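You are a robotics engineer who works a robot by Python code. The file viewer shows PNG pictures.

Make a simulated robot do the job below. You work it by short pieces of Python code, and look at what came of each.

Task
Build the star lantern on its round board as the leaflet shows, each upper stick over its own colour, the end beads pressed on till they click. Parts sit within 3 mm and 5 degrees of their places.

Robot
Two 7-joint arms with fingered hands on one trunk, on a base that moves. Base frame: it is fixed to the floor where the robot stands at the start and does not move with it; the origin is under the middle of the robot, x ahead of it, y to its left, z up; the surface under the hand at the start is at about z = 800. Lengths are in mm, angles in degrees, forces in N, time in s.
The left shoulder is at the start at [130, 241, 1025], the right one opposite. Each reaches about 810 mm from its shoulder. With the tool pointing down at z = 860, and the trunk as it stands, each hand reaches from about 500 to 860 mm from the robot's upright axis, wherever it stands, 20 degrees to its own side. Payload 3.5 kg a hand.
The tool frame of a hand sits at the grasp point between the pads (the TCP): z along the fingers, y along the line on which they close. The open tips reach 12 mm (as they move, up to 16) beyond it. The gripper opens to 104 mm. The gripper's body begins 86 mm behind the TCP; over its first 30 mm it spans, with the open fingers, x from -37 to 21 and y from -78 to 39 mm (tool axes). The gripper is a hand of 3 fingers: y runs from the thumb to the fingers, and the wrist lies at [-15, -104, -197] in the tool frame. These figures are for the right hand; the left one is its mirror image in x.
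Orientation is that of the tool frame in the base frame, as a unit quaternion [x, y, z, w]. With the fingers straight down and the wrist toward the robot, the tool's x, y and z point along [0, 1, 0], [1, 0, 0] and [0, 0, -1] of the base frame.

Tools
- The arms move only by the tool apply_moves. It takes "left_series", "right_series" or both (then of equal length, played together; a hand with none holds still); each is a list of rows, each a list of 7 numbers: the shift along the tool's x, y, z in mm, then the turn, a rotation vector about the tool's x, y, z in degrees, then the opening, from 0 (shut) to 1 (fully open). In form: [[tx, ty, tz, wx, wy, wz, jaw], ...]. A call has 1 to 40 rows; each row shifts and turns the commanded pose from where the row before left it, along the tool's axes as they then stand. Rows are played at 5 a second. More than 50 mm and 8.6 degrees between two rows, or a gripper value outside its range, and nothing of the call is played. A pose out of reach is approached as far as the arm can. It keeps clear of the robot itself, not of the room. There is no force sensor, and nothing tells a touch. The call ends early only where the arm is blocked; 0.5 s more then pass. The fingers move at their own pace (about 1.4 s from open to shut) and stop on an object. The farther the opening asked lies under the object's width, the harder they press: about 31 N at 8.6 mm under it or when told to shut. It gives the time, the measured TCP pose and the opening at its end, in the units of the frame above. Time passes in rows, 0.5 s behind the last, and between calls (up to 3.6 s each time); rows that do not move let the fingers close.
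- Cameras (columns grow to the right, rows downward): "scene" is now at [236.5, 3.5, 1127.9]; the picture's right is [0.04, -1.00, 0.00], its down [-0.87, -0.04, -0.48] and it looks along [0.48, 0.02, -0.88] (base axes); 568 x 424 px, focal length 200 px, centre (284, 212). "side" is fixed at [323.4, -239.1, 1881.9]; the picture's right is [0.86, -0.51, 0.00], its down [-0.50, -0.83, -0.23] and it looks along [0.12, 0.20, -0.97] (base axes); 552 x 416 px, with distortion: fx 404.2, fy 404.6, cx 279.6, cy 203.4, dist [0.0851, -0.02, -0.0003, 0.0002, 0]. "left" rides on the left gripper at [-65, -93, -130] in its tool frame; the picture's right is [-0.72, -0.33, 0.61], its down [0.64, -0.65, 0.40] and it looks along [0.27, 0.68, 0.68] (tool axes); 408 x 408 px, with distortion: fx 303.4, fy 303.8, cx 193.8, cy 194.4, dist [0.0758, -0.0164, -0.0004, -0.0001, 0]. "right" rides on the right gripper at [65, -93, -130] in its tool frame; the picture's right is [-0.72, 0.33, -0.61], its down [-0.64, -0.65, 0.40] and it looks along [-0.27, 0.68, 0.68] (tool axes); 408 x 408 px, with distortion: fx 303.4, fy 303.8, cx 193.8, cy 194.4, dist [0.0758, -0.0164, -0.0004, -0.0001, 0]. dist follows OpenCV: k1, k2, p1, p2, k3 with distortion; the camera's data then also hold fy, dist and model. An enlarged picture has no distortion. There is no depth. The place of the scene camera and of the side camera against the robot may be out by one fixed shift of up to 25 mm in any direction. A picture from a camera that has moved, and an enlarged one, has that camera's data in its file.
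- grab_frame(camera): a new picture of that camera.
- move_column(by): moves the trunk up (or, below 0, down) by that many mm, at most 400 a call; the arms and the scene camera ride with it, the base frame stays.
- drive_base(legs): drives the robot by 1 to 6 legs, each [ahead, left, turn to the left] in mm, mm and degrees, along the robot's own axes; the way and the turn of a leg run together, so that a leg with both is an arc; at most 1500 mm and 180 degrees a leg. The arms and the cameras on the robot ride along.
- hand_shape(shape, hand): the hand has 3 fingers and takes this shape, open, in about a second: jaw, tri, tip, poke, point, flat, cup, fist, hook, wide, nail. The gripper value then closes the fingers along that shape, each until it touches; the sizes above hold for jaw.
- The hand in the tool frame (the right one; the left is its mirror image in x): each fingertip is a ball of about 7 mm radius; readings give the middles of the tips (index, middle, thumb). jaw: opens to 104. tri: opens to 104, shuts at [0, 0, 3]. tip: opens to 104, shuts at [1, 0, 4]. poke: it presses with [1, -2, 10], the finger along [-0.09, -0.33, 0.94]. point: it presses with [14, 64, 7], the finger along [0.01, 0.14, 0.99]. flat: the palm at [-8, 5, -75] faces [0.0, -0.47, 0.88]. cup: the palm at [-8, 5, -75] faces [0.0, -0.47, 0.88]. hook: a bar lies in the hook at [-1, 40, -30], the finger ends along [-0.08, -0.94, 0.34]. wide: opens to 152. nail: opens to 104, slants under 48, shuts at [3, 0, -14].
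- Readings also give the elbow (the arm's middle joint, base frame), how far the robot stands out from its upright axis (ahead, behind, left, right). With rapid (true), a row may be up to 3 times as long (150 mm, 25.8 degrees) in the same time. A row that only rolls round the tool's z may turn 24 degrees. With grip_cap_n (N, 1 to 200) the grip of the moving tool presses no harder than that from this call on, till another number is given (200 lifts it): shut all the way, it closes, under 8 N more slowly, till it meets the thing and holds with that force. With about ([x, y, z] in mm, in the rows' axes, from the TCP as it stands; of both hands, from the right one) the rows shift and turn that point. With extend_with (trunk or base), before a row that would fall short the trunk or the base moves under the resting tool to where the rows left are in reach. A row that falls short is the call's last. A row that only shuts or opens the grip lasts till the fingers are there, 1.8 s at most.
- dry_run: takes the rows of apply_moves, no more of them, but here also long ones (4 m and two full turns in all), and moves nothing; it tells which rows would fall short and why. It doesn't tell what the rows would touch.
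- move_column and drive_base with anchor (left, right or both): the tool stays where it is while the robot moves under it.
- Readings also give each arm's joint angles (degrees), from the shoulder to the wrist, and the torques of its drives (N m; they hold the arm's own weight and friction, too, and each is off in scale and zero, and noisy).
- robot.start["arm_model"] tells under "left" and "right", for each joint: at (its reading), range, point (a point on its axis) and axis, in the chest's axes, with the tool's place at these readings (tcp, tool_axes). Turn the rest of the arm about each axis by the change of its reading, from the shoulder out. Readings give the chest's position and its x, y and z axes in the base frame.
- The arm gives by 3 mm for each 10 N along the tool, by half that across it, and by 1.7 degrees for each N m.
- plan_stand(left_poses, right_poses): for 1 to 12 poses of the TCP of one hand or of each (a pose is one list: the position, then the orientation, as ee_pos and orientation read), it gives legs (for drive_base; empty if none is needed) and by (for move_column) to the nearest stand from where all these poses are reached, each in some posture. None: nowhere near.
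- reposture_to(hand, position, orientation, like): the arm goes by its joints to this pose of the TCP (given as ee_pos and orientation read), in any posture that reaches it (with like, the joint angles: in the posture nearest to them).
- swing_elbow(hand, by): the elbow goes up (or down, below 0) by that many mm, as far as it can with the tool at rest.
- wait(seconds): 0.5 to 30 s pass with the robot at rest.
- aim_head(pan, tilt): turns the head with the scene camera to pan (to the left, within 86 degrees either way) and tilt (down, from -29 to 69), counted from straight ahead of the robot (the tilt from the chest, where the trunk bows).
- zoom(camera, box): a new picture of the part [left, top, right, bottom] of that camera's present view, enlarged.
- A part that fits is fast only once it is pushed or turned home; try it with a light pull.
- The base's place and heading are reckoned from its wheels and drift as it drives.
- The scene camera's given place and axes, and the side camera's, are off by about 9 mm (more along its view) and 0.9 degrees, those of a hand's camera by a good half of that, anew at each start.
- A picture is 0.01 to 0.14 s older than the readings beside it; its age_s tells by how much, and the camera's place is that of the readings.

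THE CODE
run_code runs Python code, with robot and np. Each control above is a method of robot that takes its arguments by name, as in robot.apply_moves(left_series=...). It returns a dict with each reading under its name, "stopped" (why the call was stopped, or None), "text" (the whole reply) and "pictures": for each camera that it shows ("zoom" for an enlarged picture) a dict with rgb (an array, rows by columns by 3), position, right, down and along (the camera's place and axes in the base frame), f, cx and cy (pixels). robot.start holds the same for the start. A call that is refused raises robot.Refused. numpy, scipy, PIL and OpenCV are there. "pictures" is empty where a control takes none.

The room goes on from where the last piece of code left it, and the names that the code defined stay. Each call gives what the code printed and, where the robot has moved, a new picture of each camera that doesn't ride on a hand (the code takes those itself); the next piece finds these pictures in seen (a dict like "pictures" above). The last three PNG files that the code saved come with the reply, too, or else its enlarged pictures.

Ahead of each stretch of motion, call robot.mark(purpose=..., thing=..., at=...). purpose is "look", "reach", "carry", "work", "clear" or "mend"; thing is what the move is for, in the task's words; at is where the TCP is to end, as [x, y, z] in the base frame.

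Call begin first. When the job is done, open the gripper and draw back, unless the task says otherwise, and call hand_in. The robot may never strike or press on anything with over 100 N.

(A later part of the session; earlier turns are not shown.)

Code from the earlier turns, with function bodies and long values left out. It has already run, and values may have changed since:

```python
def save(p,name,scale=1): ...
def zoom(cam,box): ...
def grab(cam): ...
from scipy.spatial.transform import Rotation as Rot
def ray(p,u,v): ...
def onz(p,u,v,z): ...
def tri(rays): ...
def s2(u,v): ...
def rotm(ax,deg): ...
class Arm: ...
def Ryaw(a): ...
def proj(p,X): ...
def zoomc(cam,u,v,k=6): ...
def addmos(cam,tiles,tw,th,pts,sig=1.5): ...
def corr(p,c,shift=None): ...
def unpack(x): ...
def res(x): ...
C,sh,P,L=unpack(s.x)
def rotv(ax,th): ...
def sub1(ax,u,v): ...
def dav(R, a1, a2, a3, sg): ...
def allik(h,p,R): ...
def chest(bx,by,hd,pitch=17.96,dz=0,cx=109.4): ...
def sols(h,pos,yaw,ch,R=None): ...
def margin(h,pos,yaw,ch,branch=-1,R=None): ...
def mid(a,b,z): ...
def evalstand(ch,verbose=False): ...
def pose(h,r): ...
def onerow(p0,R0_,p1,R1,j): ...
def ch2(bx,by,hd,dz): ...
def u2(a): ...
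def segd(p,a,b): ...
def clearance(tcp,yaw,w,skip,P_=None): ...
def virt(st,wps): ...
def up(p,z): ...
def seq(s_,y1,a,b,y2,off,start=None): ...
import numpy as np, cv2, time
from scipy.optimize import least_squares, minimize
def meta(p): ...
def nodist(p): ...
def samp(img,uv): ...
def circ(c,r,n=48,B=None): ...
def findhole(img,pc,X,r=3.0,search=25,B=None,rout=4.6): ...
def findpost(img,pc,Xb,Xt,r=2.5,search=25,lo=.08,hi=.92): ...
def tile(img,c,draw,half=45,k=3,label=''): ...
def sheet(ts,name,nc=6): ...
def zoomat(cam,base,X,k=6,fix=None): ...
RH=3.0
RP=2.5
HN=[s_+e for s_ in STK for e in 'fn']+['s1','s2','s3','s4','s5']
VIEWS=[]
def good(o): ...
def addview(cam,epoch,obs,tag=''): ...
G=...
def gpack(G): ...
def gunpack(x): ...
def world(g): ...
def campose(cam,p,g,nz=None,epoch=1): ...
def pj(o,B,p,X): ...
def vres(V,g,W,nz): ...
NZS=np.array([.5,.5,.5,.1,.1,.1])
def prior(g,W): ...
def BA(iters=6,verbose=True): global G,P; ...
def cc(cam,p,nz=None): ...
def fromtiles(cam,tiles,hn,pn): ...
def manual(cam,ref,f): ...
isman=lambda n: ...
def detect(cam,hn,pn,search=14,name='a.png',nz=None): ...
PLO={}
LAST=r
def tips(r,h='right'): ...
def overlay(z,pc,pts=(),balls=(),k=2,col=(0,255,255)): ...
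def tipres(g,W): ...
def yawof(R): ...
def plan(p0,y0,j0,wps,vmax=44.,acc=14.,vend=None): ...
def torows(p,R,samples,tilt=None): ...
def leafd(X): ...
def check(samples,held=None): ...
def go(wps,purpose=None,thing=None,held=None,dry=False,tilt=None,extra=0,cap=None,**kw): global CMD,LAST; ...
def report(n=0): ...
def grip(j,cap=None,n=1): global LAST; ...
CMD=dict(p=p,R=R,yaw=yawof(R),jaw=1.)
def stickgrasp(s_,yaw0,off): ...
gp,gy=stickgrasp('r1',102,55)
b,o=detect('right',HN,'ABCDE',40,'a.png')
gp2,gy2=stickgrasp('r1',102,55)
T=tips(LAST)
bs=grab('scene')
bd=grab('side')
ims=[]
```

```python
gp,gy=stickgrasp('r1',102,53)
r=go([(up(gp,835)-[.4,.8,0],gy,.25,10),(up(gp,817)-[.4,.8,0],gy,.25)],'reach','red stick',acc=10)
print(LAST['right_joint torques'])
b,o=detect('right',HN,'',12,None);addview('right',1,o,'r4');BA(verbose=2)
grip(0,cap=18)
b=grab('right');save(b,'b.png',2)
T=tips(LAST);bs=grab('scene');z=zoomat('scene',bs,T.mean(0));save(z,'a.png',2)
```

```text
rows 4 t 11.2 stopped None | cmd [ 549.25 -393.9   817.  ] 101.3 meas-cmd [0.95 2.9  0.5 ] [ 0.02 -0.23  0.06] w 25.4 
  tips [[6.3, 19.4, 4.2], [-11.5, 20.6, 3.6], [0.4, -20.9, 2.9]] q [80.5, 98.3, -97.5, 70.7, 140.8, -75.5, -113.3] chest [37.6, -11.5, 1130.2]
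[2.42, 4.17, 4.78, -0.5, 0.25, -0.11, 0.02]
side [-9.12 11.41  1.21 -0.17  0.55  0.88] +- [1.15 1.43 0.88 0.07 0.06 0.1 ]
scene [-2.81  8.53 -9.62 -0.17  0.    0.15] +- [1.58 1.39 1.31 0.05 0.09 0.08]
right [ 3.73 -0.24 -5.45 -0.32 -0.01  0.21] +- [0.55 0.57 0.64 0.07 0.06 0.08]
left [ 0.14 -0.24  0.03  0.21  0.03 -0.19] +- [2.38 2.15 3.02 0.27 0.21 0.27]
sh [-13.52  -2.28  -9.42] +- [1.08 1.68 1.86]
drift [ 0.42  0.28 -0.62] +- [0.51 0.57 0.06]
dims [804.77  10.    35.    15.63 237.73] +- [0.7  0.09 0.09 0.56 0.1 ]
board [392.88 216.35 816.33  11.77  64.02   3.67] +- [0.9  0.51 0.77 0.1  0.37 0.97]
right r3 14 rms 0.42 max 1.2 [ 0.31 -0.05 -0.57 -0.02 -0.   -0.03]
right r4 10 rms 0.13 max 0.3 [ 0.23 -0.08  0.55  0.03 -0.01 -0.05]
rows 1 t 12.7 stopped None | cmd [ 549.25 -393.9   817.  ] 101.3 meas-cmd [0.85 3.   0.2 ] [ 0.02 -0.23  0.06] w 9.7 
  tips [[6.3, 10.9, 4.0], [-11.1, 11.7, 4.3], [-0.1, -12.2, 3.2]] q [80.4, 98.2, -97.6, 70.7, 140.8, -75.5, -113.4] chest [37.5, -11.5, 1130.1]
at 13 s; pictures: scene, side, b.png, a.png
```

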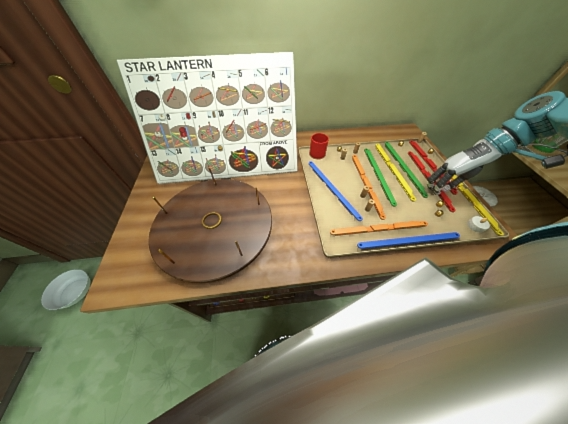

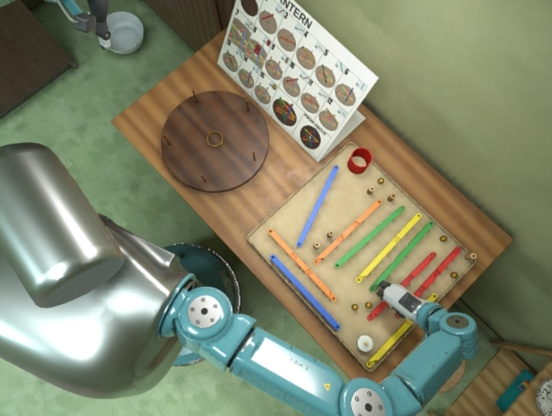

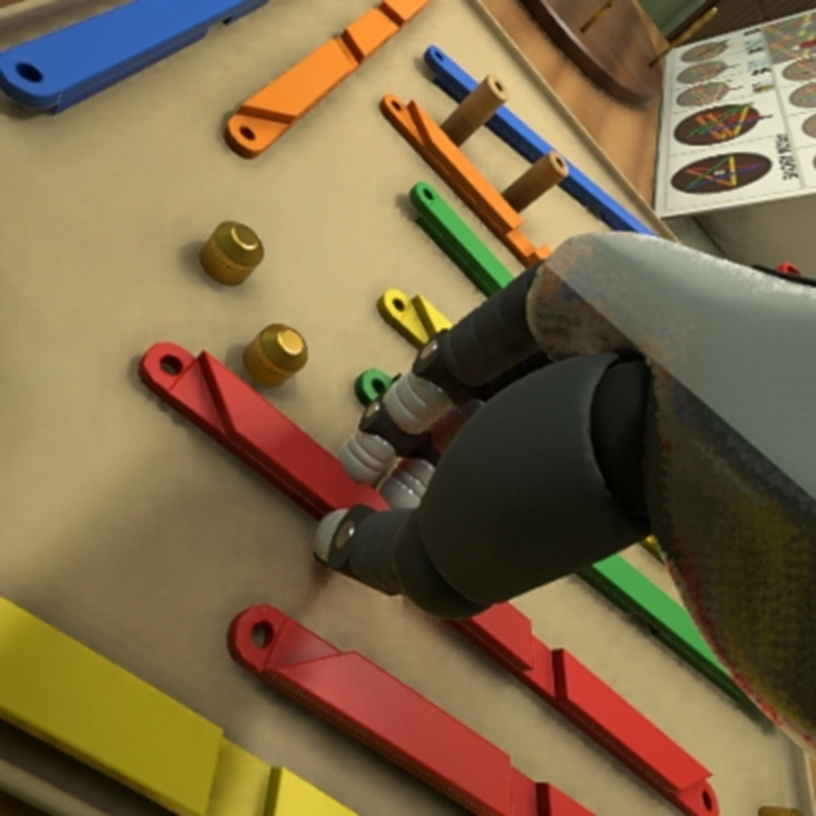

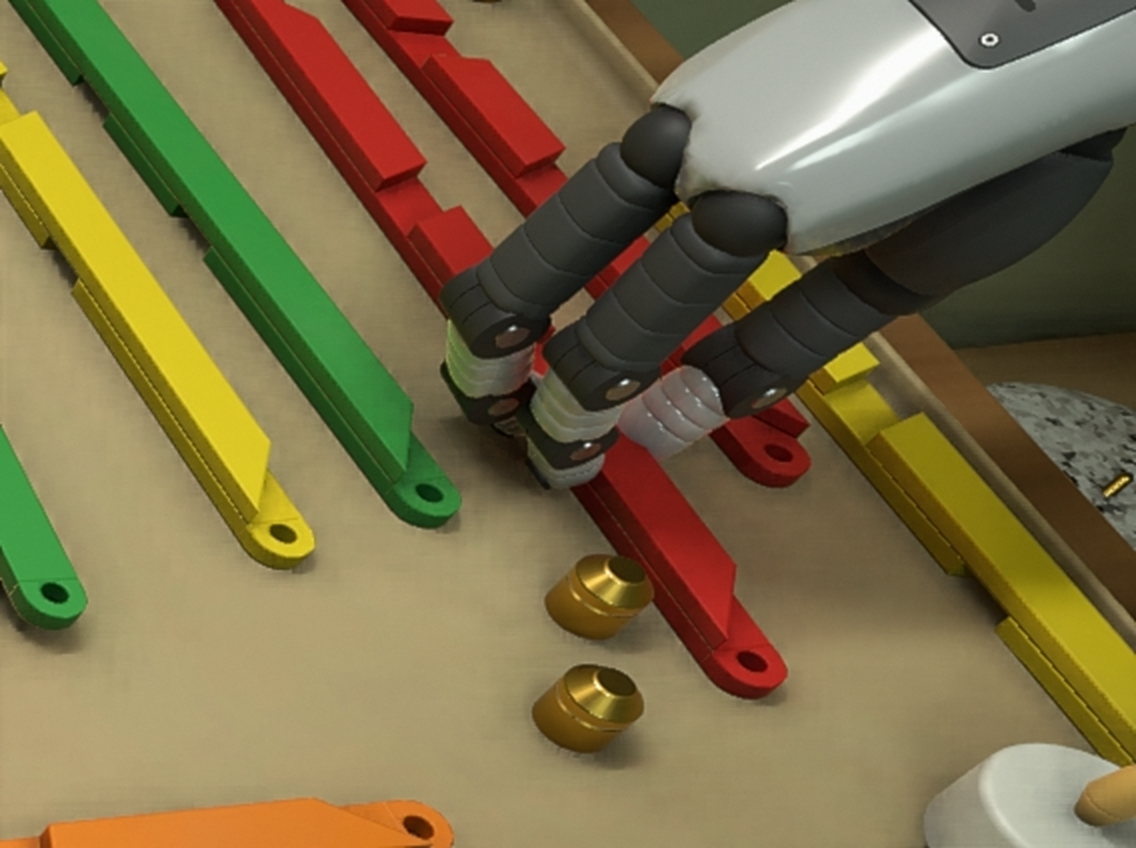

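```python
src4='''
STATIC=[n for n in HN if not n.startswith('r1')]
POSTS='ABCDE'
def pickk(cam,base,X,r,px=16):
    d=np.linalg.norm(X-base['position']);return float(np.clip(px*d/(r*base['f']),2.5,6))
def staticobs(cam,base,ts,nmax=7):
    out=[]
    for n in POSTS:
        m=(P[n+'b']+P[n+'t'])/2;lo=PLO.get(n,.08);m=P[n+'b']+(P[n+'t']-P[n+'b'])*(1+lo)/2
        z=zoomat(cam,base,m,k=pickk(cam,base,m,2.5,12))
        if z is None: continue
        d=findpost(z['rgb'],cc(cam,z),P[n+'b'],P[n+'t'],RP,14 if cam=='right' else 7,lo=lo)
        if d is None: continue
        o=('post',n,meta(z),d)
        if good(o): out.append(o)
        if cam=='right':
            l=np.linspace(0,1,14)[:,None];ln=d['p0']*(1-l)+d['p1']*l;w=(d['w'][0]*(1-l)+d['w'][1]*l)*d['n']
            hf=int(max(35,np.linalg.norm(d['p1']-d['p0'])*.7));col=(0,255,255) if good(o) else (255,0,255)
            ts.append(tile(z['rgb'],ln.mean(0),[(ln+w,col),(ln-w,col)],half=hf,k=140/hf,label='%s %s s%.2f q%.2f d%d,%d'%(cam,n,d['s'],d['sc'],*d['d'])))
    if cam=='side': nmax=0
    p=np.array(LAST['right_ee_pos']);k=0
    for n in sorted(STATIC,key=lambda n:np.linalg.norm(P[n]-p)):
        if k>=nmax: break
        z=zoomat(cam,base,P[n],k=pickk(cam,base,P[n],3))
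        if z is None: continue
        o=('hole',n,meta(z),findhole(z['rgb'],cc(cam,z),P[n],RH,14 if cam=='right' else 7))
        if good(o): out.append(o);k+=1
    return out
def fitnz(cam,obs):
    if not obs or cam=='side': return np.zeros(6),0
    V=dict(cam=cam,epoch=1,obs=obs)
    s=least_squares(lambda n:np.r_[vres(V,G,P,n),n/NZS],np.zeros(6),loss='cauchy',f_scale=2.)
    return s.x,np.abs(vres(V,G,P,s.x)).max()
def toolpose():
    p,R=pose('right',LAST);return p,R
def measure(H,dist=None,cams=('right','scene','side'),search=30,name='m.png',sig=(3,3,3),keep=False,rh=None,skip=()):
    """H: hole centres in the tool frame (guess). returns world points, new H"""
    p,R=toolpose();X0=p+np.array(H)@R.T;ts=[];VV=[];X=X0.copy()
    def solve():
        nv=len(VV)
        def f(x):
            Y=x[:X0.size].reshape(-1,3);W=dict(P);W.update({'h%d'%i:y for i,y in enumerate(Y)});r=[]
            for j,V in enumerate(VV):
                n=x[X0.size+6*j:X0.size+6*j+6];r+=list(vres(V,G,W,n))+list(n/NZS)
            r+=list((((Y-X0)@R)/sig).ravel())
            if dist: r.append((np.linalg.norm(Y[0]-Y[1])-dist)/.1)
            return np.array(r)
        s=least_squares(f,np.r_[X.ravel(),np.concatenate([V['nz'] for V in VV])],loss='soft_l1',f_scale=2.)
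        for j,V in enumerate(VV):V['nz']=s.x[X0.size+6*j:X0.size+6*j+6]
        return s.x[:X0.size].reshape(-1,3),np.sqrt(np.diag(np.linalg.inv(s.jac.T@s.jac)))[:X0.size].reshape(-1,3)
    for cam in cams:
        base=grab(cam);so=staticobs(cam,base,ts);nz,e=fitnz(cam,so);ho=[]
        fix=lambda c,q:cc(c,q,nz)
        for i,x in enumerate(X):
            z=zoomat(cam,base,x,k=pickk(cam,base,x,3),fix=fix)
            if z is None: continue
            d=findhole(z['rgb'],fix(cam,z),x,rh or RH,search if cam=='right' else search*.6);o=('hole','h%d'%i,meta(z),d)
            ok=d['inl']>=.7 and .9<d['s']<1.1 and d['sc']>.3 and (cam,i) not in skip
            if ok: ho.append(o)
            ts.append(tile(z['rgb'],d['uv'],[(d['uv']+d['E'][::2],(0,255,255) if ok else (255,0,255))],half=47,label='%s h%d s%.2f i%.2f q%.2f d%d,%d'%(cam,i,d['s'],d['inl'],d['sc'],*d['d'])))
        if keep and len(so)>=2 and cam=='right': addview(cam,1,so,'k%d'%len(VIEWS))
        if so or ho: VV.append(dict(cam=cam,epoch=1,obs=so+ho,nz=nz,ns=len(so),base=base));X,sd=solve()
    W=dict(P);W.update({'h%d'%i:y for i,y in enumerate(X)})
    with np.printoptions(precision=2):
        for V in VV:
            r=vres(V,G,W,V['nz']);print(' ',V['cam'],[o[1] for o in V['obs']],'max %.1f'%np.abs(r).max(),V['nz'])
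        nz=[V['nz'] for V in VV if V['cam']=='right'];nz=nz[0] if nz else np.zeros(6)
        Rn=Rot.from_rotvec(np.radians(nz[3:])).as_matrix();Hn=(X-p-nz[:3])@(Rn@R)
        print('  world',X.tolist() and X.round(2).tolist(),'sd',sd.round(2).tolist(),'\\n  tool',Hn.round(2).tolist())
    sheet(ts,name,5);global MV;MV=VV
    return X,Hn
'''
exec(src4)
p,R=toolpose();H=(np.array([P['r1n'],P['r1f']])-p)@R;print(H)
H[:,1]=0
X,H=measure(H,237.76,search=45)
```

```text
[[  67.    -2.     7.2]
 [-170.8   -2.3    8.1]]
  right ['A', 'C', 'r2n', 'y1n', 'o2n', 'b2n', 'g1n', 'o1n', 's3', 'h0', 'h1'] max 2.0 [ 0.25 -0.19  0.55  0.01 -0.01 -0.06]
  scene ['A', 'B', 'C', 'D', 'E', 'g2n', 'r2n', 'y1n', 'o2n', 'g1n', 'y2n', 'o1n', 'h0'] max 1.1 [ 0.04 -0.09 -0.04  0.03  0.02 -0.03]
  side ['A', 'B', 'C', 'D', 'E', 'h0', 'h1'] max 2.0 [0. 0. 0. 0. 0. 0.]
  world [[485.0, -405.37, 809.96], [718.58, -360.96, 809.9]] sd [[0.08, 0.11, 0.16], [0.11, 0.11, 0.25]] 
  tool [[66.91, -1.18, 7.51], [-170.83, -3.44, 8.58]]
at 13 s; pictures: m.png
```

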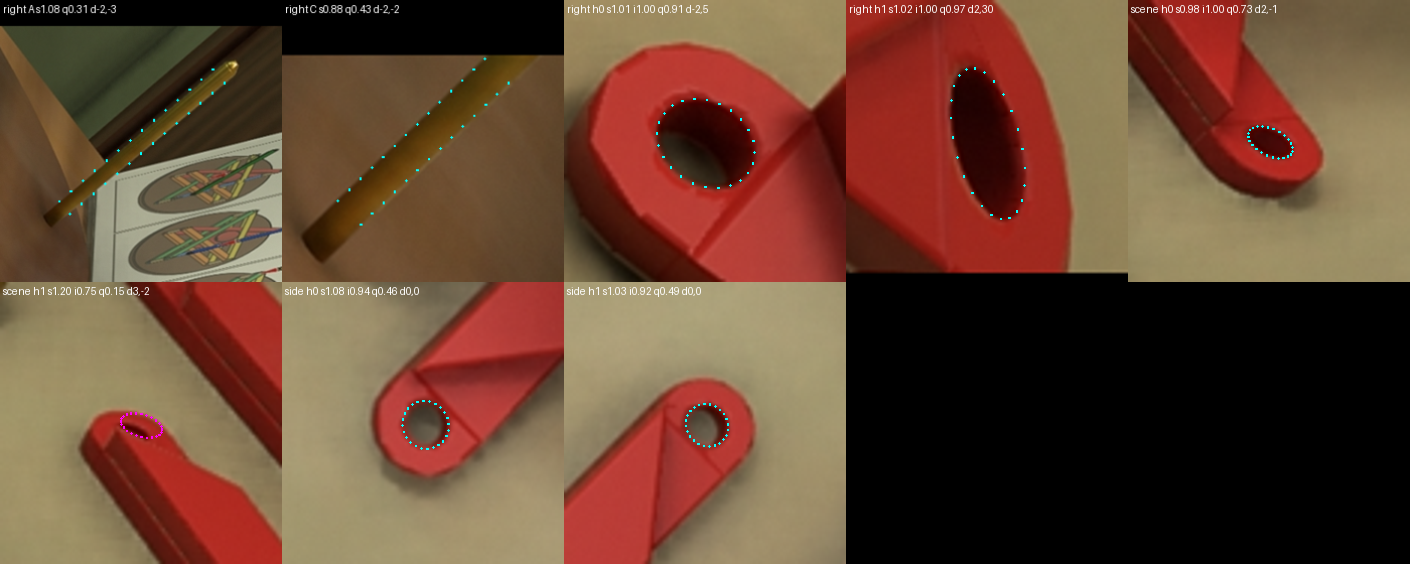

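```python
def placepose(H,pa,pb,yaw0):
    H=np.array(H);d=(H[0]-H[1])@Ryaw(0).T;e=P[pa+'b']-P[pb+'b']
    yaw=np.degrees(np.arctan2(e[1],e[0])-np.arctan2(d[1],d[0]));yaw=yaw0+(yaw-yaw0+180)%360-180
    return mid(pa+'b',pb+'b',0)-np.r_[(Ryaw(yaw)@H.mean(0))[:2],0],yaw
def offs(X,pa,pb):
    e=np.array([X[0]-P[pa+'t'],X[1]-P[pb+'t']]);print('hole - post tip',e.round(2).tolist());return e
pp,py=placepose(H,'B','A',85);print(pp,py)
c=CMD['p']
r=go([(up(c,925),CMD['yaw'],0,75),(up(pp,925),py,0,40),(up(pp,902),py,0)],'carry','red stick',held=(-178,74))
X,H=measure(H,237.76,keep=True);e=offs(X,'B','A')
```

```text
[345.6 262.2   0. ] 84.31798581863399
rows 21 t 17.4 stopped None | cmd [345.59 262.19 902.  ] 84.32 meas-cmd [0.61 2.41 1.1 ] [-0.01 -0.11  0.18] w 9.8 
  tips [[5.1, 11.1, 3.6], [-11.1, 11.7, 4.3], [-1.4, -11.9, 2.6]] q [90.6, 16.1, -83.2, 104.2, 59.1, -66.0, 38.0] chest [37.5, -11.9, 1131.7]
  right ['A', 'B', 'h0', 'h1'] max 0.9 [ 1.37 -0.02 -0.44  0.01  0.07 -0.02]
  scene ['A', 'B', 'C', 'E', 'o2f', 'b2f', 'b1n', 's4', 's3', 'o1n', 's1', 'h0', 'h1'] max 1.8 [-0.05 -0.21  0.01  0.05  0.01 -0.03]
  side ['A', 'D', 'E', 'h0', 'h1'] max 1.5 [0. 0. 0. 0. 0. 0.]
  world [[283.54, 269.81, 898.79], [519.95, 246.38, 889.1]] sd [[0.12, 0.37, 0.66], [0.14, 0.11, 0.32]] 
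  tool [[64.24, -0.96, 3.81], [-173.32, -1.54, 13.7]]
hole - post tip [[4.64, 2.17, 18.45], [4.72, 4.53, 8.76]]
at 17 s; pictures: scene, side, m.png
```

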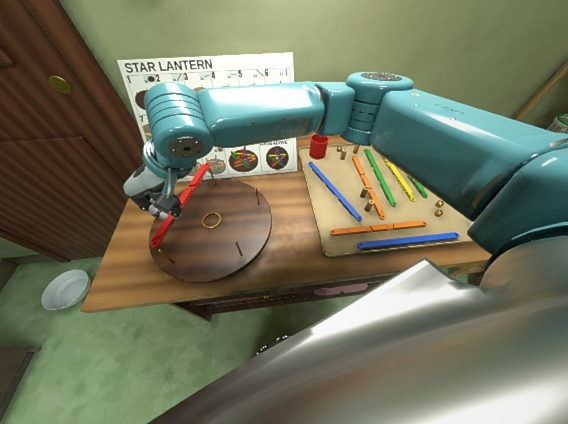

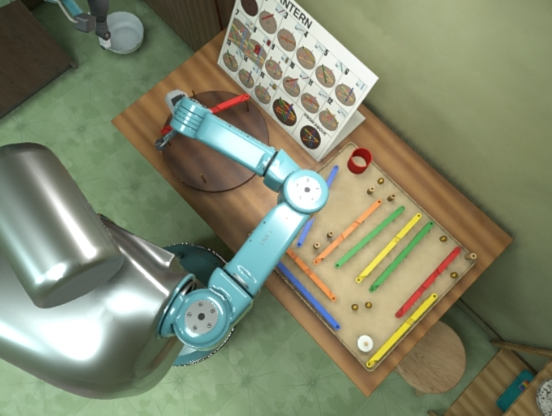

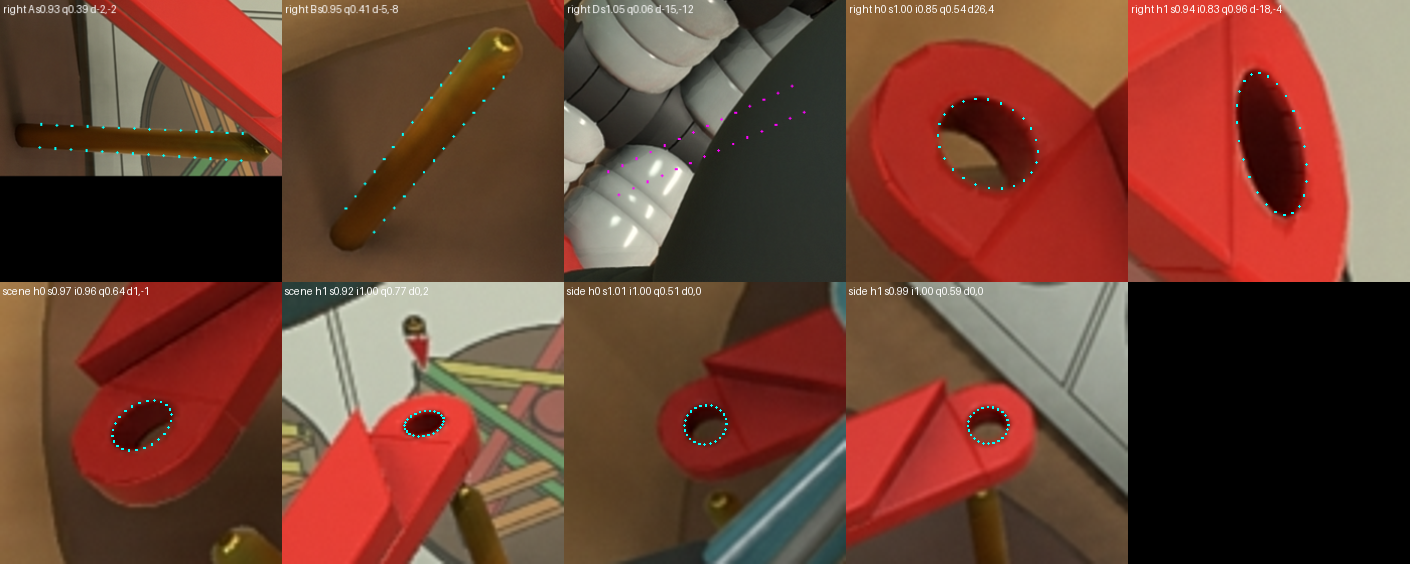

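```python
src5='''
def Rof(yaw,tilt): return Rot.from_rotvec(np.radians([tilt[0],tilt[1],0])).as_matrix()@Ryaw(yaw)
def decomp(R,yaw0):
    z=R[:,2];ax=np.cross([0,0,-1.],z);n=np.linalg.norm(ax);t=ax/n*np.degrees(np.arcsin(n)) if n>1e-9 else np.zeros(3)
    y=yawof(Rot.from_rotvec(np.radians(-t)).as_matrix()@R);return yaw0+(y-yaw0+180)%360-180,t[:2]
def W_(p,yaw=None,jaw=None,b=0,tilt=None): return dict(p=np.array(p,float),yaw=yaw,jaw=jaw,b=b,tilt=tilt)
def plan(wps,vmax=44.,acc=14.,vend=None):
    KY=44/8.1
    V=[np.r_[CMD['p'],CMD['yaw']*KY,CMD['jaw'],CMD['tilt']*KY]];B=[0]
    for w in wps:
        l=V[-1];V.append(np.r_[w['p'],l[3] if w['yaw'] is None else w['yaw']*KY,l[4] if w['jaw'] is None else w['jaw'],l[5:] if w['tilt'] is None else np.array(w['tilt'])*KY]);B.append(w['b'])
    nrm=lambda d:max(np.linalg.norm(d[:3]),np.linalg.norm(d[[3,5,6]]))
    pts=[V[0]]
    for i in range(1,len(V)):
        if i==len(V)-1 or B[i]==0: pts.append(V[i]);continue
        a,b=V[i-1]-V[i],V[i+1]-V[i]
        la=min(B[i]/max(nrm(a),1e-6),1 if i==1 or B[i-1]==0 else .5);lb=min(B[i]/max(nrm(b),1e-6),1 if i==len(V)-2 or B[i+1]==0 else .5)
        for t in np.linspace(0,1,25): pts.append(V[i]+a*la*(1-t)**2+b*lb*t*t)
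    pts=np.array(pts);s=np.r_[0,np.cumsum([nrm(d)+1e-6 for d in np.diff(pts,axis=0)])];S=s[-1]
    for n in range(1,200):
        k=np.arange(n);v=np.minimum(np.minimum((k+.6)*acc,(n-k-.5)*(vend or acc)),vmax)
        if v.sum()>=S: break
    v*=S/v.sum();ss=np.cumsum(v)
    o=np.stack([np.interp(ss,s,pts[:,i]) for i in range(7)],1);o[:,[3,5,6]]/=KY;return o
def torows(sm):
    rows=[];p,R=CMD['p'],CMD['R']
    for q in sm:
        R1=Rof(q[3],q[5:]);rows.append([float(x) for x in onerow(p,R,q[:3],R1,float(np.clip(q[4],0,1)))]);p,R=q[:3].copy(),R1
    return rows,p,R
LOG=[]
def play(sm,purpose=None,thing=None,cap=None):
    global CMD,LAST
    rows,p,R=torows(sm)
    if purpose: robot.mark(purpose=purpose,thing=thing,at=[float(x) for x in p])
    r=robot.apply_moves(right_series=rows,**({'grip_cap_n':cap} if cap else {}));LAST=r
    CMD=dict(p=p,R=R,yaw=sm[-1,3],jaw=sm[-1,4],tilt=sm[-1,5:].copy());report(len(rows));LOG.append((dict(CMD),{k:v for k,v in r.items() if k!='pictures'}))
    if r['stopped']: print(r['text']);raise RuntimeError('stopped')
    return r
def go(wps,purpose=None,thing=None,held=None,dry=False,extra=0,cap=None,**kw):
    sm=plan(wps,**kw)
    if extra: sm=np.vstack([sm]+[sm[-1:]]*extra)
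    cl=check(sm,held)
    if cl.min()<8: print('leaflet too near',cl);raise RuntimeError('leaflet')
    st=int(np.ceil(len(sm)/40));rows,p,R=torows(sm[::-1][::st][::-1])
    t=robot.dry_run(right_series=rows)['text'].split('\\n')[0]
    if dry or not t.startswith('every row'):
        print('DRY',len(sm),t,cl)
        if dry: return sm
        raise RuntimeError('reach')
    if len(sm)>40: raise RuntimeError('rows %d'%len(sm))
    return play(sm,purpose,thing,cap)
def corrected(X,Y):
    """commanded pose that takes the two points X to Y"""
    a=X[0]-X[1];b=Y[0]-Y[1]
    dy=np.degrees(np.arctan2(b[1],b[0])-np.arctan2(a[1],a[0]));dy=(dy+180)%360-180;Rz=rotm([0,0,1],dy);a2=Rz@a
    el=lambda v:np.degrees(np.arctan2(v[2],np.linalg.norm(v[:2])))
    dR=rotm(np.cross(a2,[0,0,1]),el(b)-el(a2))@Rz
    p,_=toolpose();p2=Y.mean(0)+dR@(p-X.mean(0))
    yaw,tilt=decomp(dR@CMD['R'],CMD['yaw']);return CMD['p']+p2-p,yaw,tilt
'''
exec(src5)
CMD['tilt']=np.zeros(2)
TIP=P['At'][2]+1.2
Y=np.array([up(P['Bt'],TIP+7.5),up(P['At'],TIP+7.5)])
p2,y2,t2=corrected(X,Y);print(p2,y2,t2)
r=go([W_(p2,y2,tilt=t2)],'carry','red stick',acc=8)
X,H=measure(H,237.76,keep=True);e=offs(X,'B','A')
```

```text
[340.7 259.4 894.8] 83.74898670842498 [-0.3 -2.3]
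rows 3 t 18.3 stopped None | cmd [340.65 259.43 894.81] 83.75 meas-cmd [0.25 0.57 1.69] [0.47 0.13 0.18] w 9.8 
  tips [[5.1, 11.1, 3.6], [-11.1, 11.7, 4.3], [-1.4, -11.9, 2.6]] q [90.1, 15.9, -84.5, 106.6, 55.0, -67.3, 41.1] chest [37.5, -12.0, 1131.7]
  right ['A', 'B', 'h0', 'h1'] max 0.7 [ 2.12 -0.07  0.95 -0.02 -0.05 -0.03]
  scene ['A', 'B', 'C', 'E', 'o2f', 'b2f', 'b1n', 's4', 's3', 'o1n', 's1', 'h0'] max 1.7 [ 0.15 -0.11 -0.11  0.03  0.02 -0.04]
  side ['A', 'D', 'E', 'h0', 'h1'] max 1.3 [0. 0. 0. 0. 0. 0.]
  world [[278.71, 266.45, 889.32], [515.17, 241.29, 887.7]] sd [[0.13, 0.41, 0.75], [0.14, 0.11, 0.43]] 
  tool [[64.91, -0.42, 5.63], [-172.65, -0.32, 16.4]]
hole - post tip [[-0.19, -1.19, 8.97], [-0.07, -0.56, 7.36]]
at 18 s; pictures: scene, side, m.png
```

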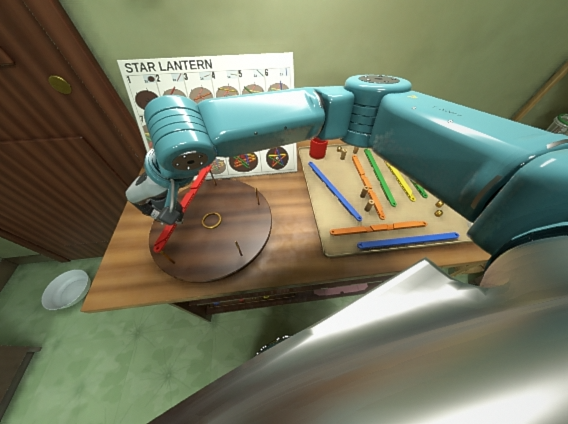

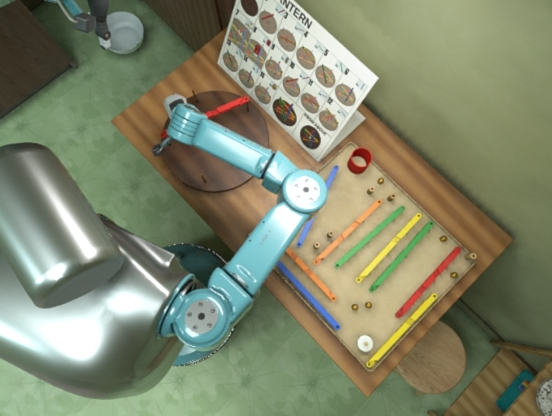

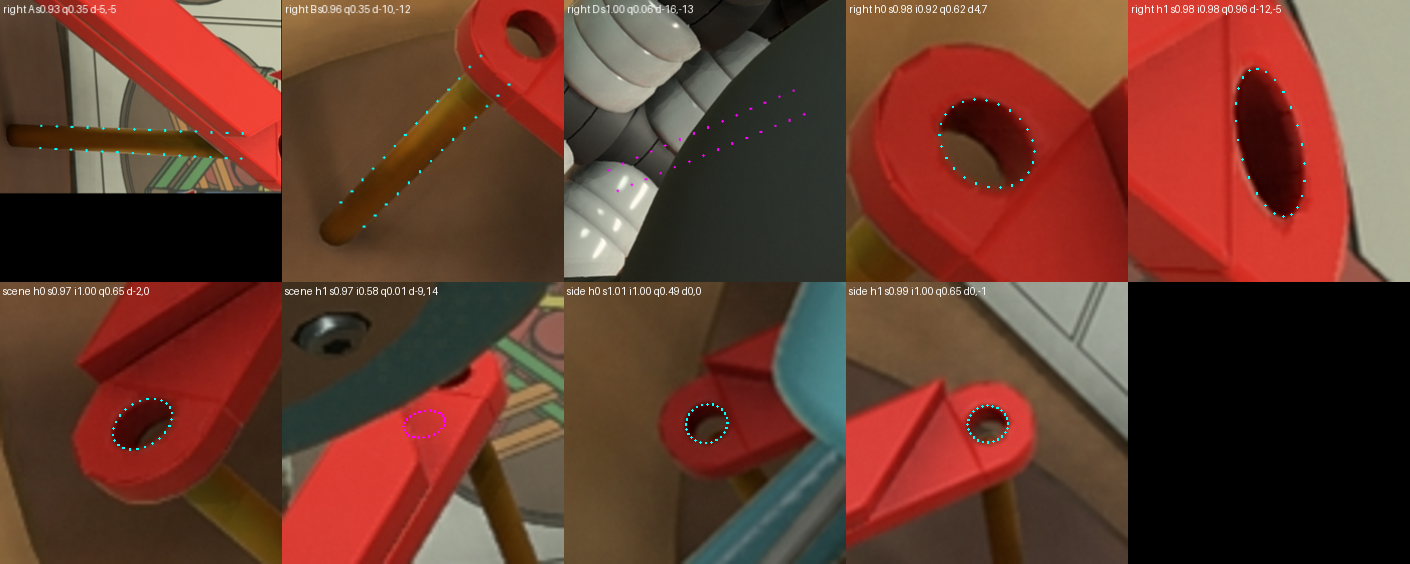

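```python
BA(verbose=6)
X,H=measure(H,237.76);e=offs(X,'B','A')
b=grab('right');bs=grab('scene');z=zoomat('scene',bs,P['Bt']);z2=zoomat('scene',bs,P['At'])
save(np.hstack([cv2.resize(b['rgb'],(848,848),interpolation=cv2.INTER_CUBIC),np.vstack([z['rgb'],z2['rgb']])]),'a.png')
```

```text
side [-8.85 11.9   0.83 -0.16  0.51  0.75] +- [1.13 1.39 0.84 0.07 0.06 0.04]
scene [-3.02  8.48 -9.65 -0.17 -0.09  0.07] +- [1.58 1.39 1.3  0.05 0.06 0.06]
right [ 4.08  0.24 -5.63 -0.25 -0.08  0.14] +- [0.49 0.48 0.62 0.05 0.05 0.05]
left [-0.06  0.45 -0.37  0.16  0.04 -0.18] +- [2.38 2.11 3.   0.27 0.21 0.27]
sh [-14.35  -3.24  -9.35] +- [0.96 1.52 1.86]
drift [ 0.55  0.21 -0.61] +- [0.5  0.57 0.06]
dims [804.82  10.    35.01  15.63 237.77] +- [0.7  0.09 0.09 0.56 0.09]
board [391.67 216.09 816.41  11.91  64.02   3.67] +- [0.48 0.4  0.77 0.05 0.37 0.97]
scene s4 26 rms 0.30 max 1.2 [ 0.01 -0.26 -0.    0.01  0.02 -0.02]
left l0 2 rms 0.44 max 0.6 [-0.01  0.    0.   -0.01 -0.02 -0.  ]
right r3 14 rms 0.42 max 1.3 [ 0.25  0.08 -0.6  -0.02 -0.01 -0.02]
right r4 10 rms 0.13 max 0.3 [ 0.16  0.04  0.51  0.04 -0.02 -0.04]
right k12 2 rms 0.45 max 0.7 [-0.18 -0.07  0.   -0.01  0.06 -0.01]
right k13 2 rms 0.26 max 0.5 [ 0.6  -0.24  0.   -0.01  0.   -0.01]
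  right ['A', 'B', 'h0', 'h1'] max 0.5 [ 0.53 -0.16  0.83 -0.04 -0.05 -0.03]
  scene ['A', 'B', 'C', 'E', 'o2f', 'b2f', 'b1n', 's4', 's3', 'o1n', 's1', 'h0'] max 1.6 [ 0.16 -0.13 -0.09 -0.    0.02 -0.03]
  side ['A', 'D', 'E', 'h0', 'h1'] max 1.4 [0. 0. 0. 0. 0. 0.]
  world [[277.4, 266.08, 889.22], [513.9, 241.31, 887.66]] sd [[0.13, 0.41, 0.75], [0.14, 0.11, 0.44]] 
  tool [[64.6, -0.66, 5.62], [-172.96, -0.16, 16.34]]
hole - post tip [[-0.16, -1.03, 8.78], [-0.08, -0.57, 7.22]]
at 18 s; pictures: m.png, a.png
```

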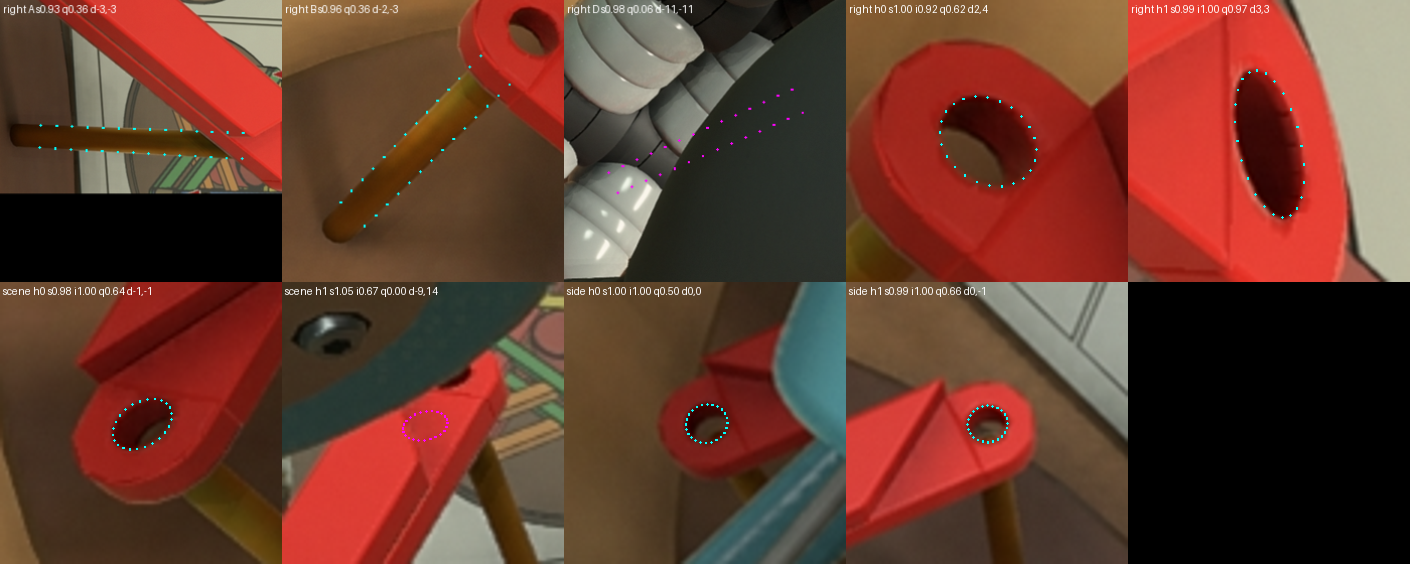

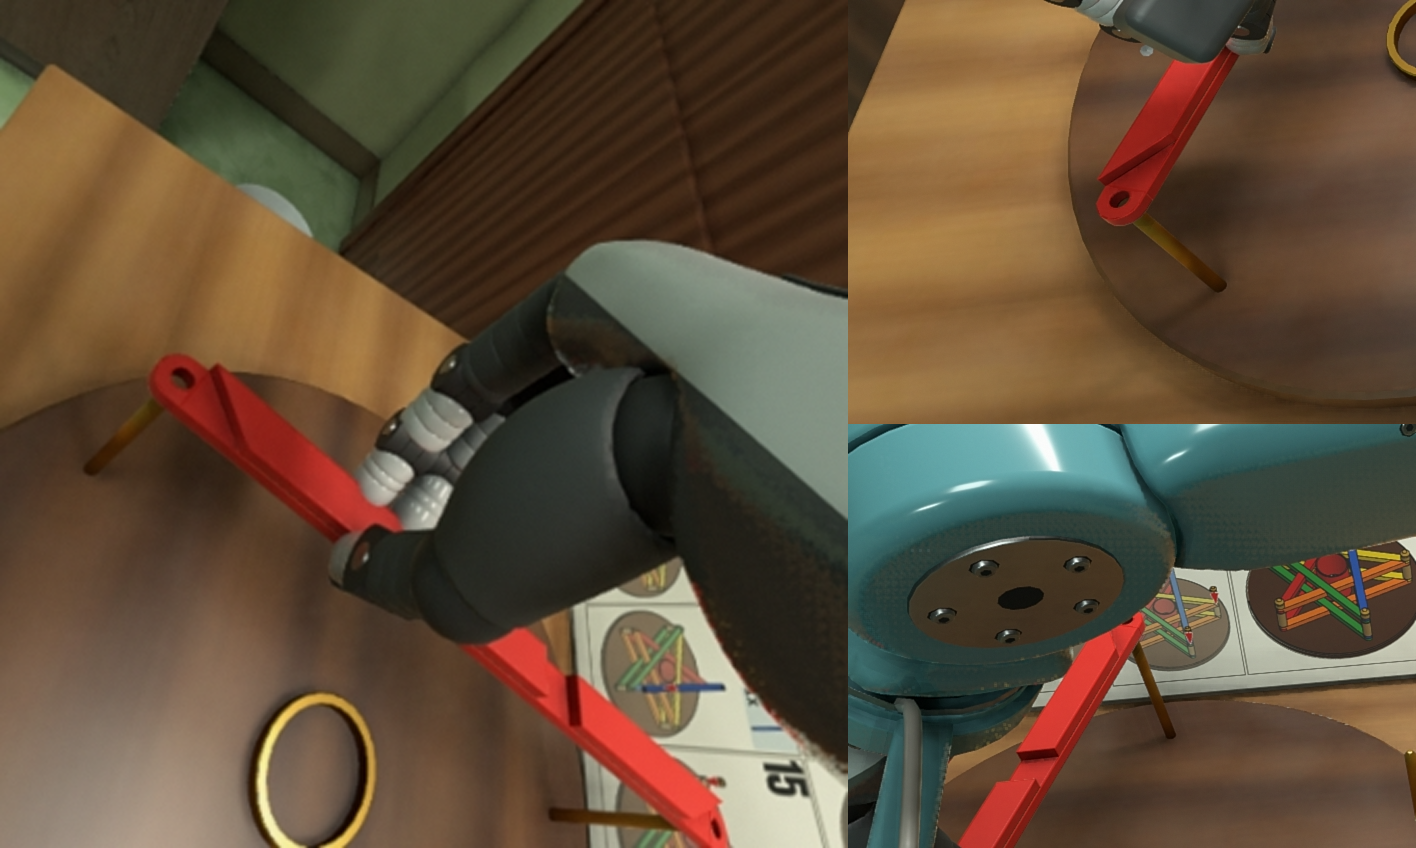

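```python
c=CMD['p']
r=go([W_(c+[.1,.7,-1.5]),W_(c+[.1,.7,-13])],'carry','red stick',acc=3,vmax=4)
def looks(pts,name='a.png',cams=('scene','side','right'),half=70,k=2.2):
    rows=[]
    for cam in cams:
        b=grab(cam);ts=[]
        for X in pts:
            z=zoomat(cam,b,X,k=pickk(cam,b,X,3,9))
            if z is None: ts.append(np.zeros((int(2*half*k),int(2*half*k),3),np.uint8));continue
            ts.append(tile(z['rgb'],proj(cc(cam,z),X)[0],[],half=half,k=k,label=cam))
        rows.append(np.vstack(ts))
    save(np.hstack(rows),name)
looks([P['Bt']-[0,0,5],P['At']-[0,0,5]])
```

```text
rows 5 t 19.7 stopped None | cmd [340.75 260.13 881.81] 83.75 meas-cmd [ 1.35  2.07 -0.01] [0.47 0.13 0.18] w 9.8 
  tips [[5.1, 11.1, 3.6], [-11.1, 11.7, 4.3], [-1.4, -11.9, 2.6]] q [88.6, 15.7, -85.4, 105.8, 53.4, -66.2, 40.9] chest [37.5, -12.0, 1131.7]
at 20 s; pictures: scene, side, a.png
```

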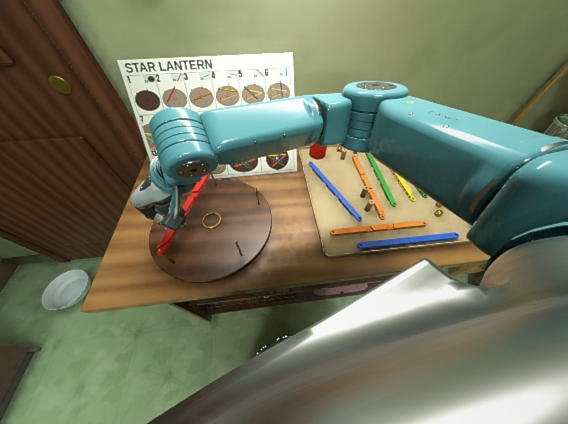

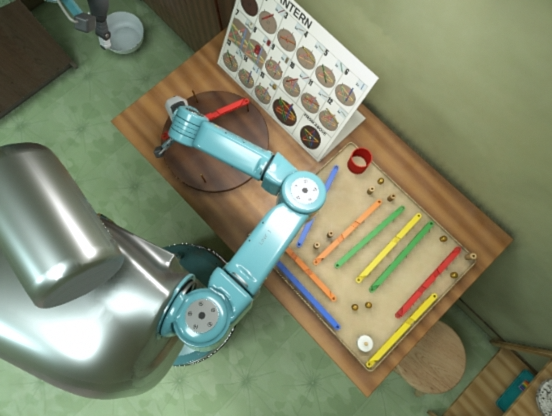

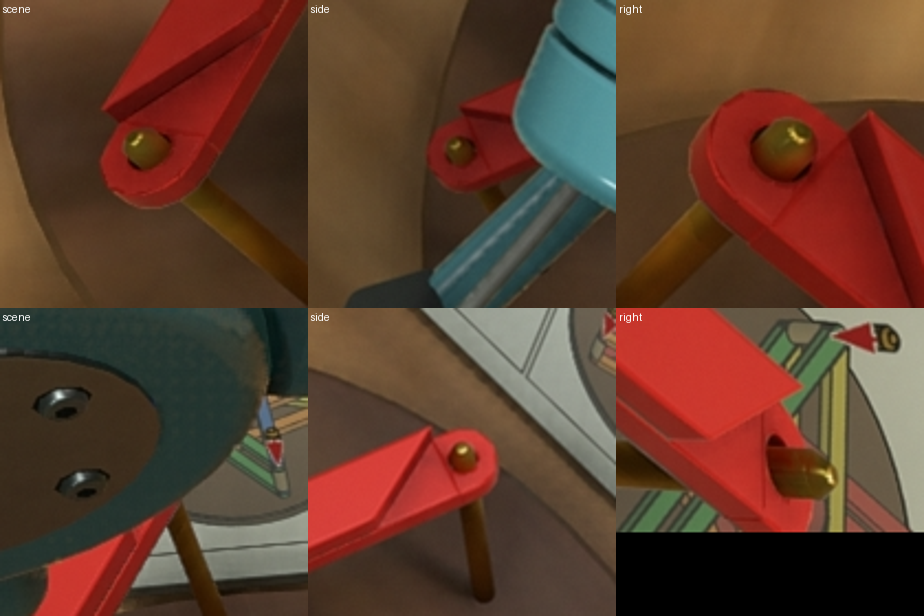

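```python
c=CMD['p']
r=go([W_(c+[-.7,-1,-10],b=8),W_(up(c+[-.7,-1,0],830.3))],'carry','red stick',acc=5,vmax=14)
robot.mark(purpose='clear',thing='red stick',at=[float(x) for x in CMD['p']])
grip(.23)
looks([P['Bb']+[0,0,5],P['Ab']+[0,0,5]])
```

```text
rows 7 t 21.6 stopped None | cmd [340.05 259.13 830.3 ] 83.75 meas-cmd [-0.55  1.57  2.8 ] [0.12 0.03 0.17] w 3.5 
  tips [[5.2, 6.1, 2.6], [-11.4, 3.3, 2.2], [0.0, -3.7, 1.1]] q [83.9, 15.7, -89.5, 103.8, 47.3, -61.9, 41.8] chest [37.7, -10.5, 1130.0]
rows 1 t 23.2 stopped None | cmd [340.05 259.13 830.3 ] 83.75 meas-cmd [1.25 0.17 1.  ] [0.12 0.03 0.17] w 24.4 
  tips [[6.3, 19.4, 4.7], [-10.8, 19.2, 4.6], [0.3, -18.4, 3.1]] q [84.0, 15.7, -89.5, 103.7, 47.3, -61.9, 41.7] chest [37.8, -10.4, 1130.0]
at 23 s; pictures: scene, side, a.png
```

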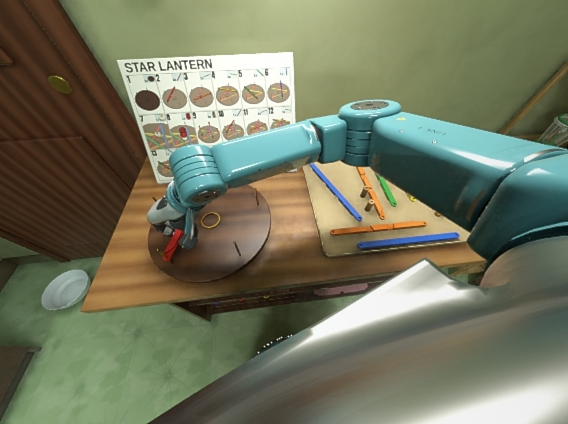

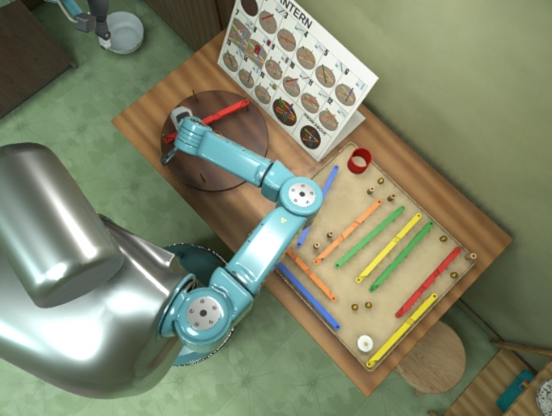

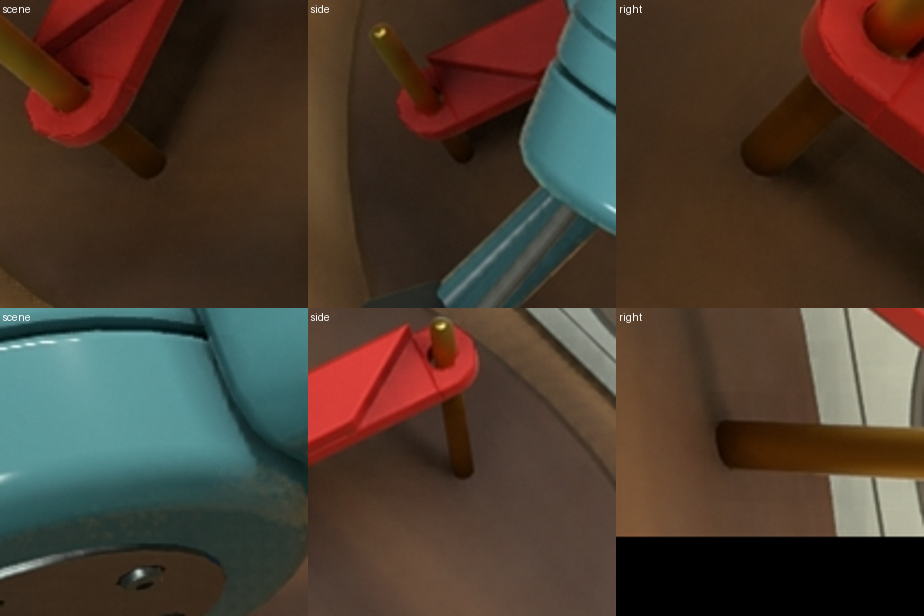

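```python
b=grab('right');save(b,'a.png',2.2)
bs=grab('scene');z=zoomat('scene',bs,[340,250,840],k=4.5);save(z,'b.png',2)
bd=grab('side');z=zoomat('side',bd,[395,250,840],k=4.5);save(z,'c.png',2)
print(LAST['text'])
```

```text
time: 23.2
left_ee_pos: [336.3, 309.0, 1249.6]
left_orientation: [0.486, 0.874, -0.001, 0.001]
left_width: 103.9
left_shape: jaw
left_fingertips: [[-6.1, 58.2, 2.8], [11.8, 59.1, 4.4], [-0.7, -58.3, 1.5]]
left_joint angles: [127.9, 23.6, -60.3, 89.9, 79.6, -115.1, 61.5]
left_joint torques: [14.65, -0.17, 3.05, -1.19, -0.41, 0.41, 0.01]
left_elbow: [88.1, 420.5, 1267.0]
right_ee_pos: [341.3, 259.3, 831.3]
right_orientation: [0.053, 0.998, 0.0, 0.02]
right_width: 24.4
right_shape: jaw
right_fingertips: [[6.3, 19.4, 4.7], [-10.8, 19.2, 4.6], [0.3, -18.4, 3.1]]
right_joint angles: [84.0, 15.7, -89.5, 103.7, 47.3, -61.9, 41.7]
right_joint torques: [12.29, -0.86, 6.63, 2.18, -0.38, 0.53, 0.05]
right_elbow: [453.3, -100.3, 1038.6]
right joints allow a turn about the tool's z of: [120.0, -120.0]
trunk travel left (down, up): [-225.0, 529.0]
robot x, y, heading: [-21.9, -47.7, 31.7]
stands out: [569.0, 240.0, 413.0, 344.0]
chest position: [37.8, -10.4, 1130.0]
chest axes: [[0.8317, 0.5196, -0.1957], [-0.5299, 0.8481, 0.0], [0.166, 0.1037, 0.9807]]
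head pan, tilt: [-27.1, 53.9]
at 23 s; pictures: a.png, b.png, c.png
```

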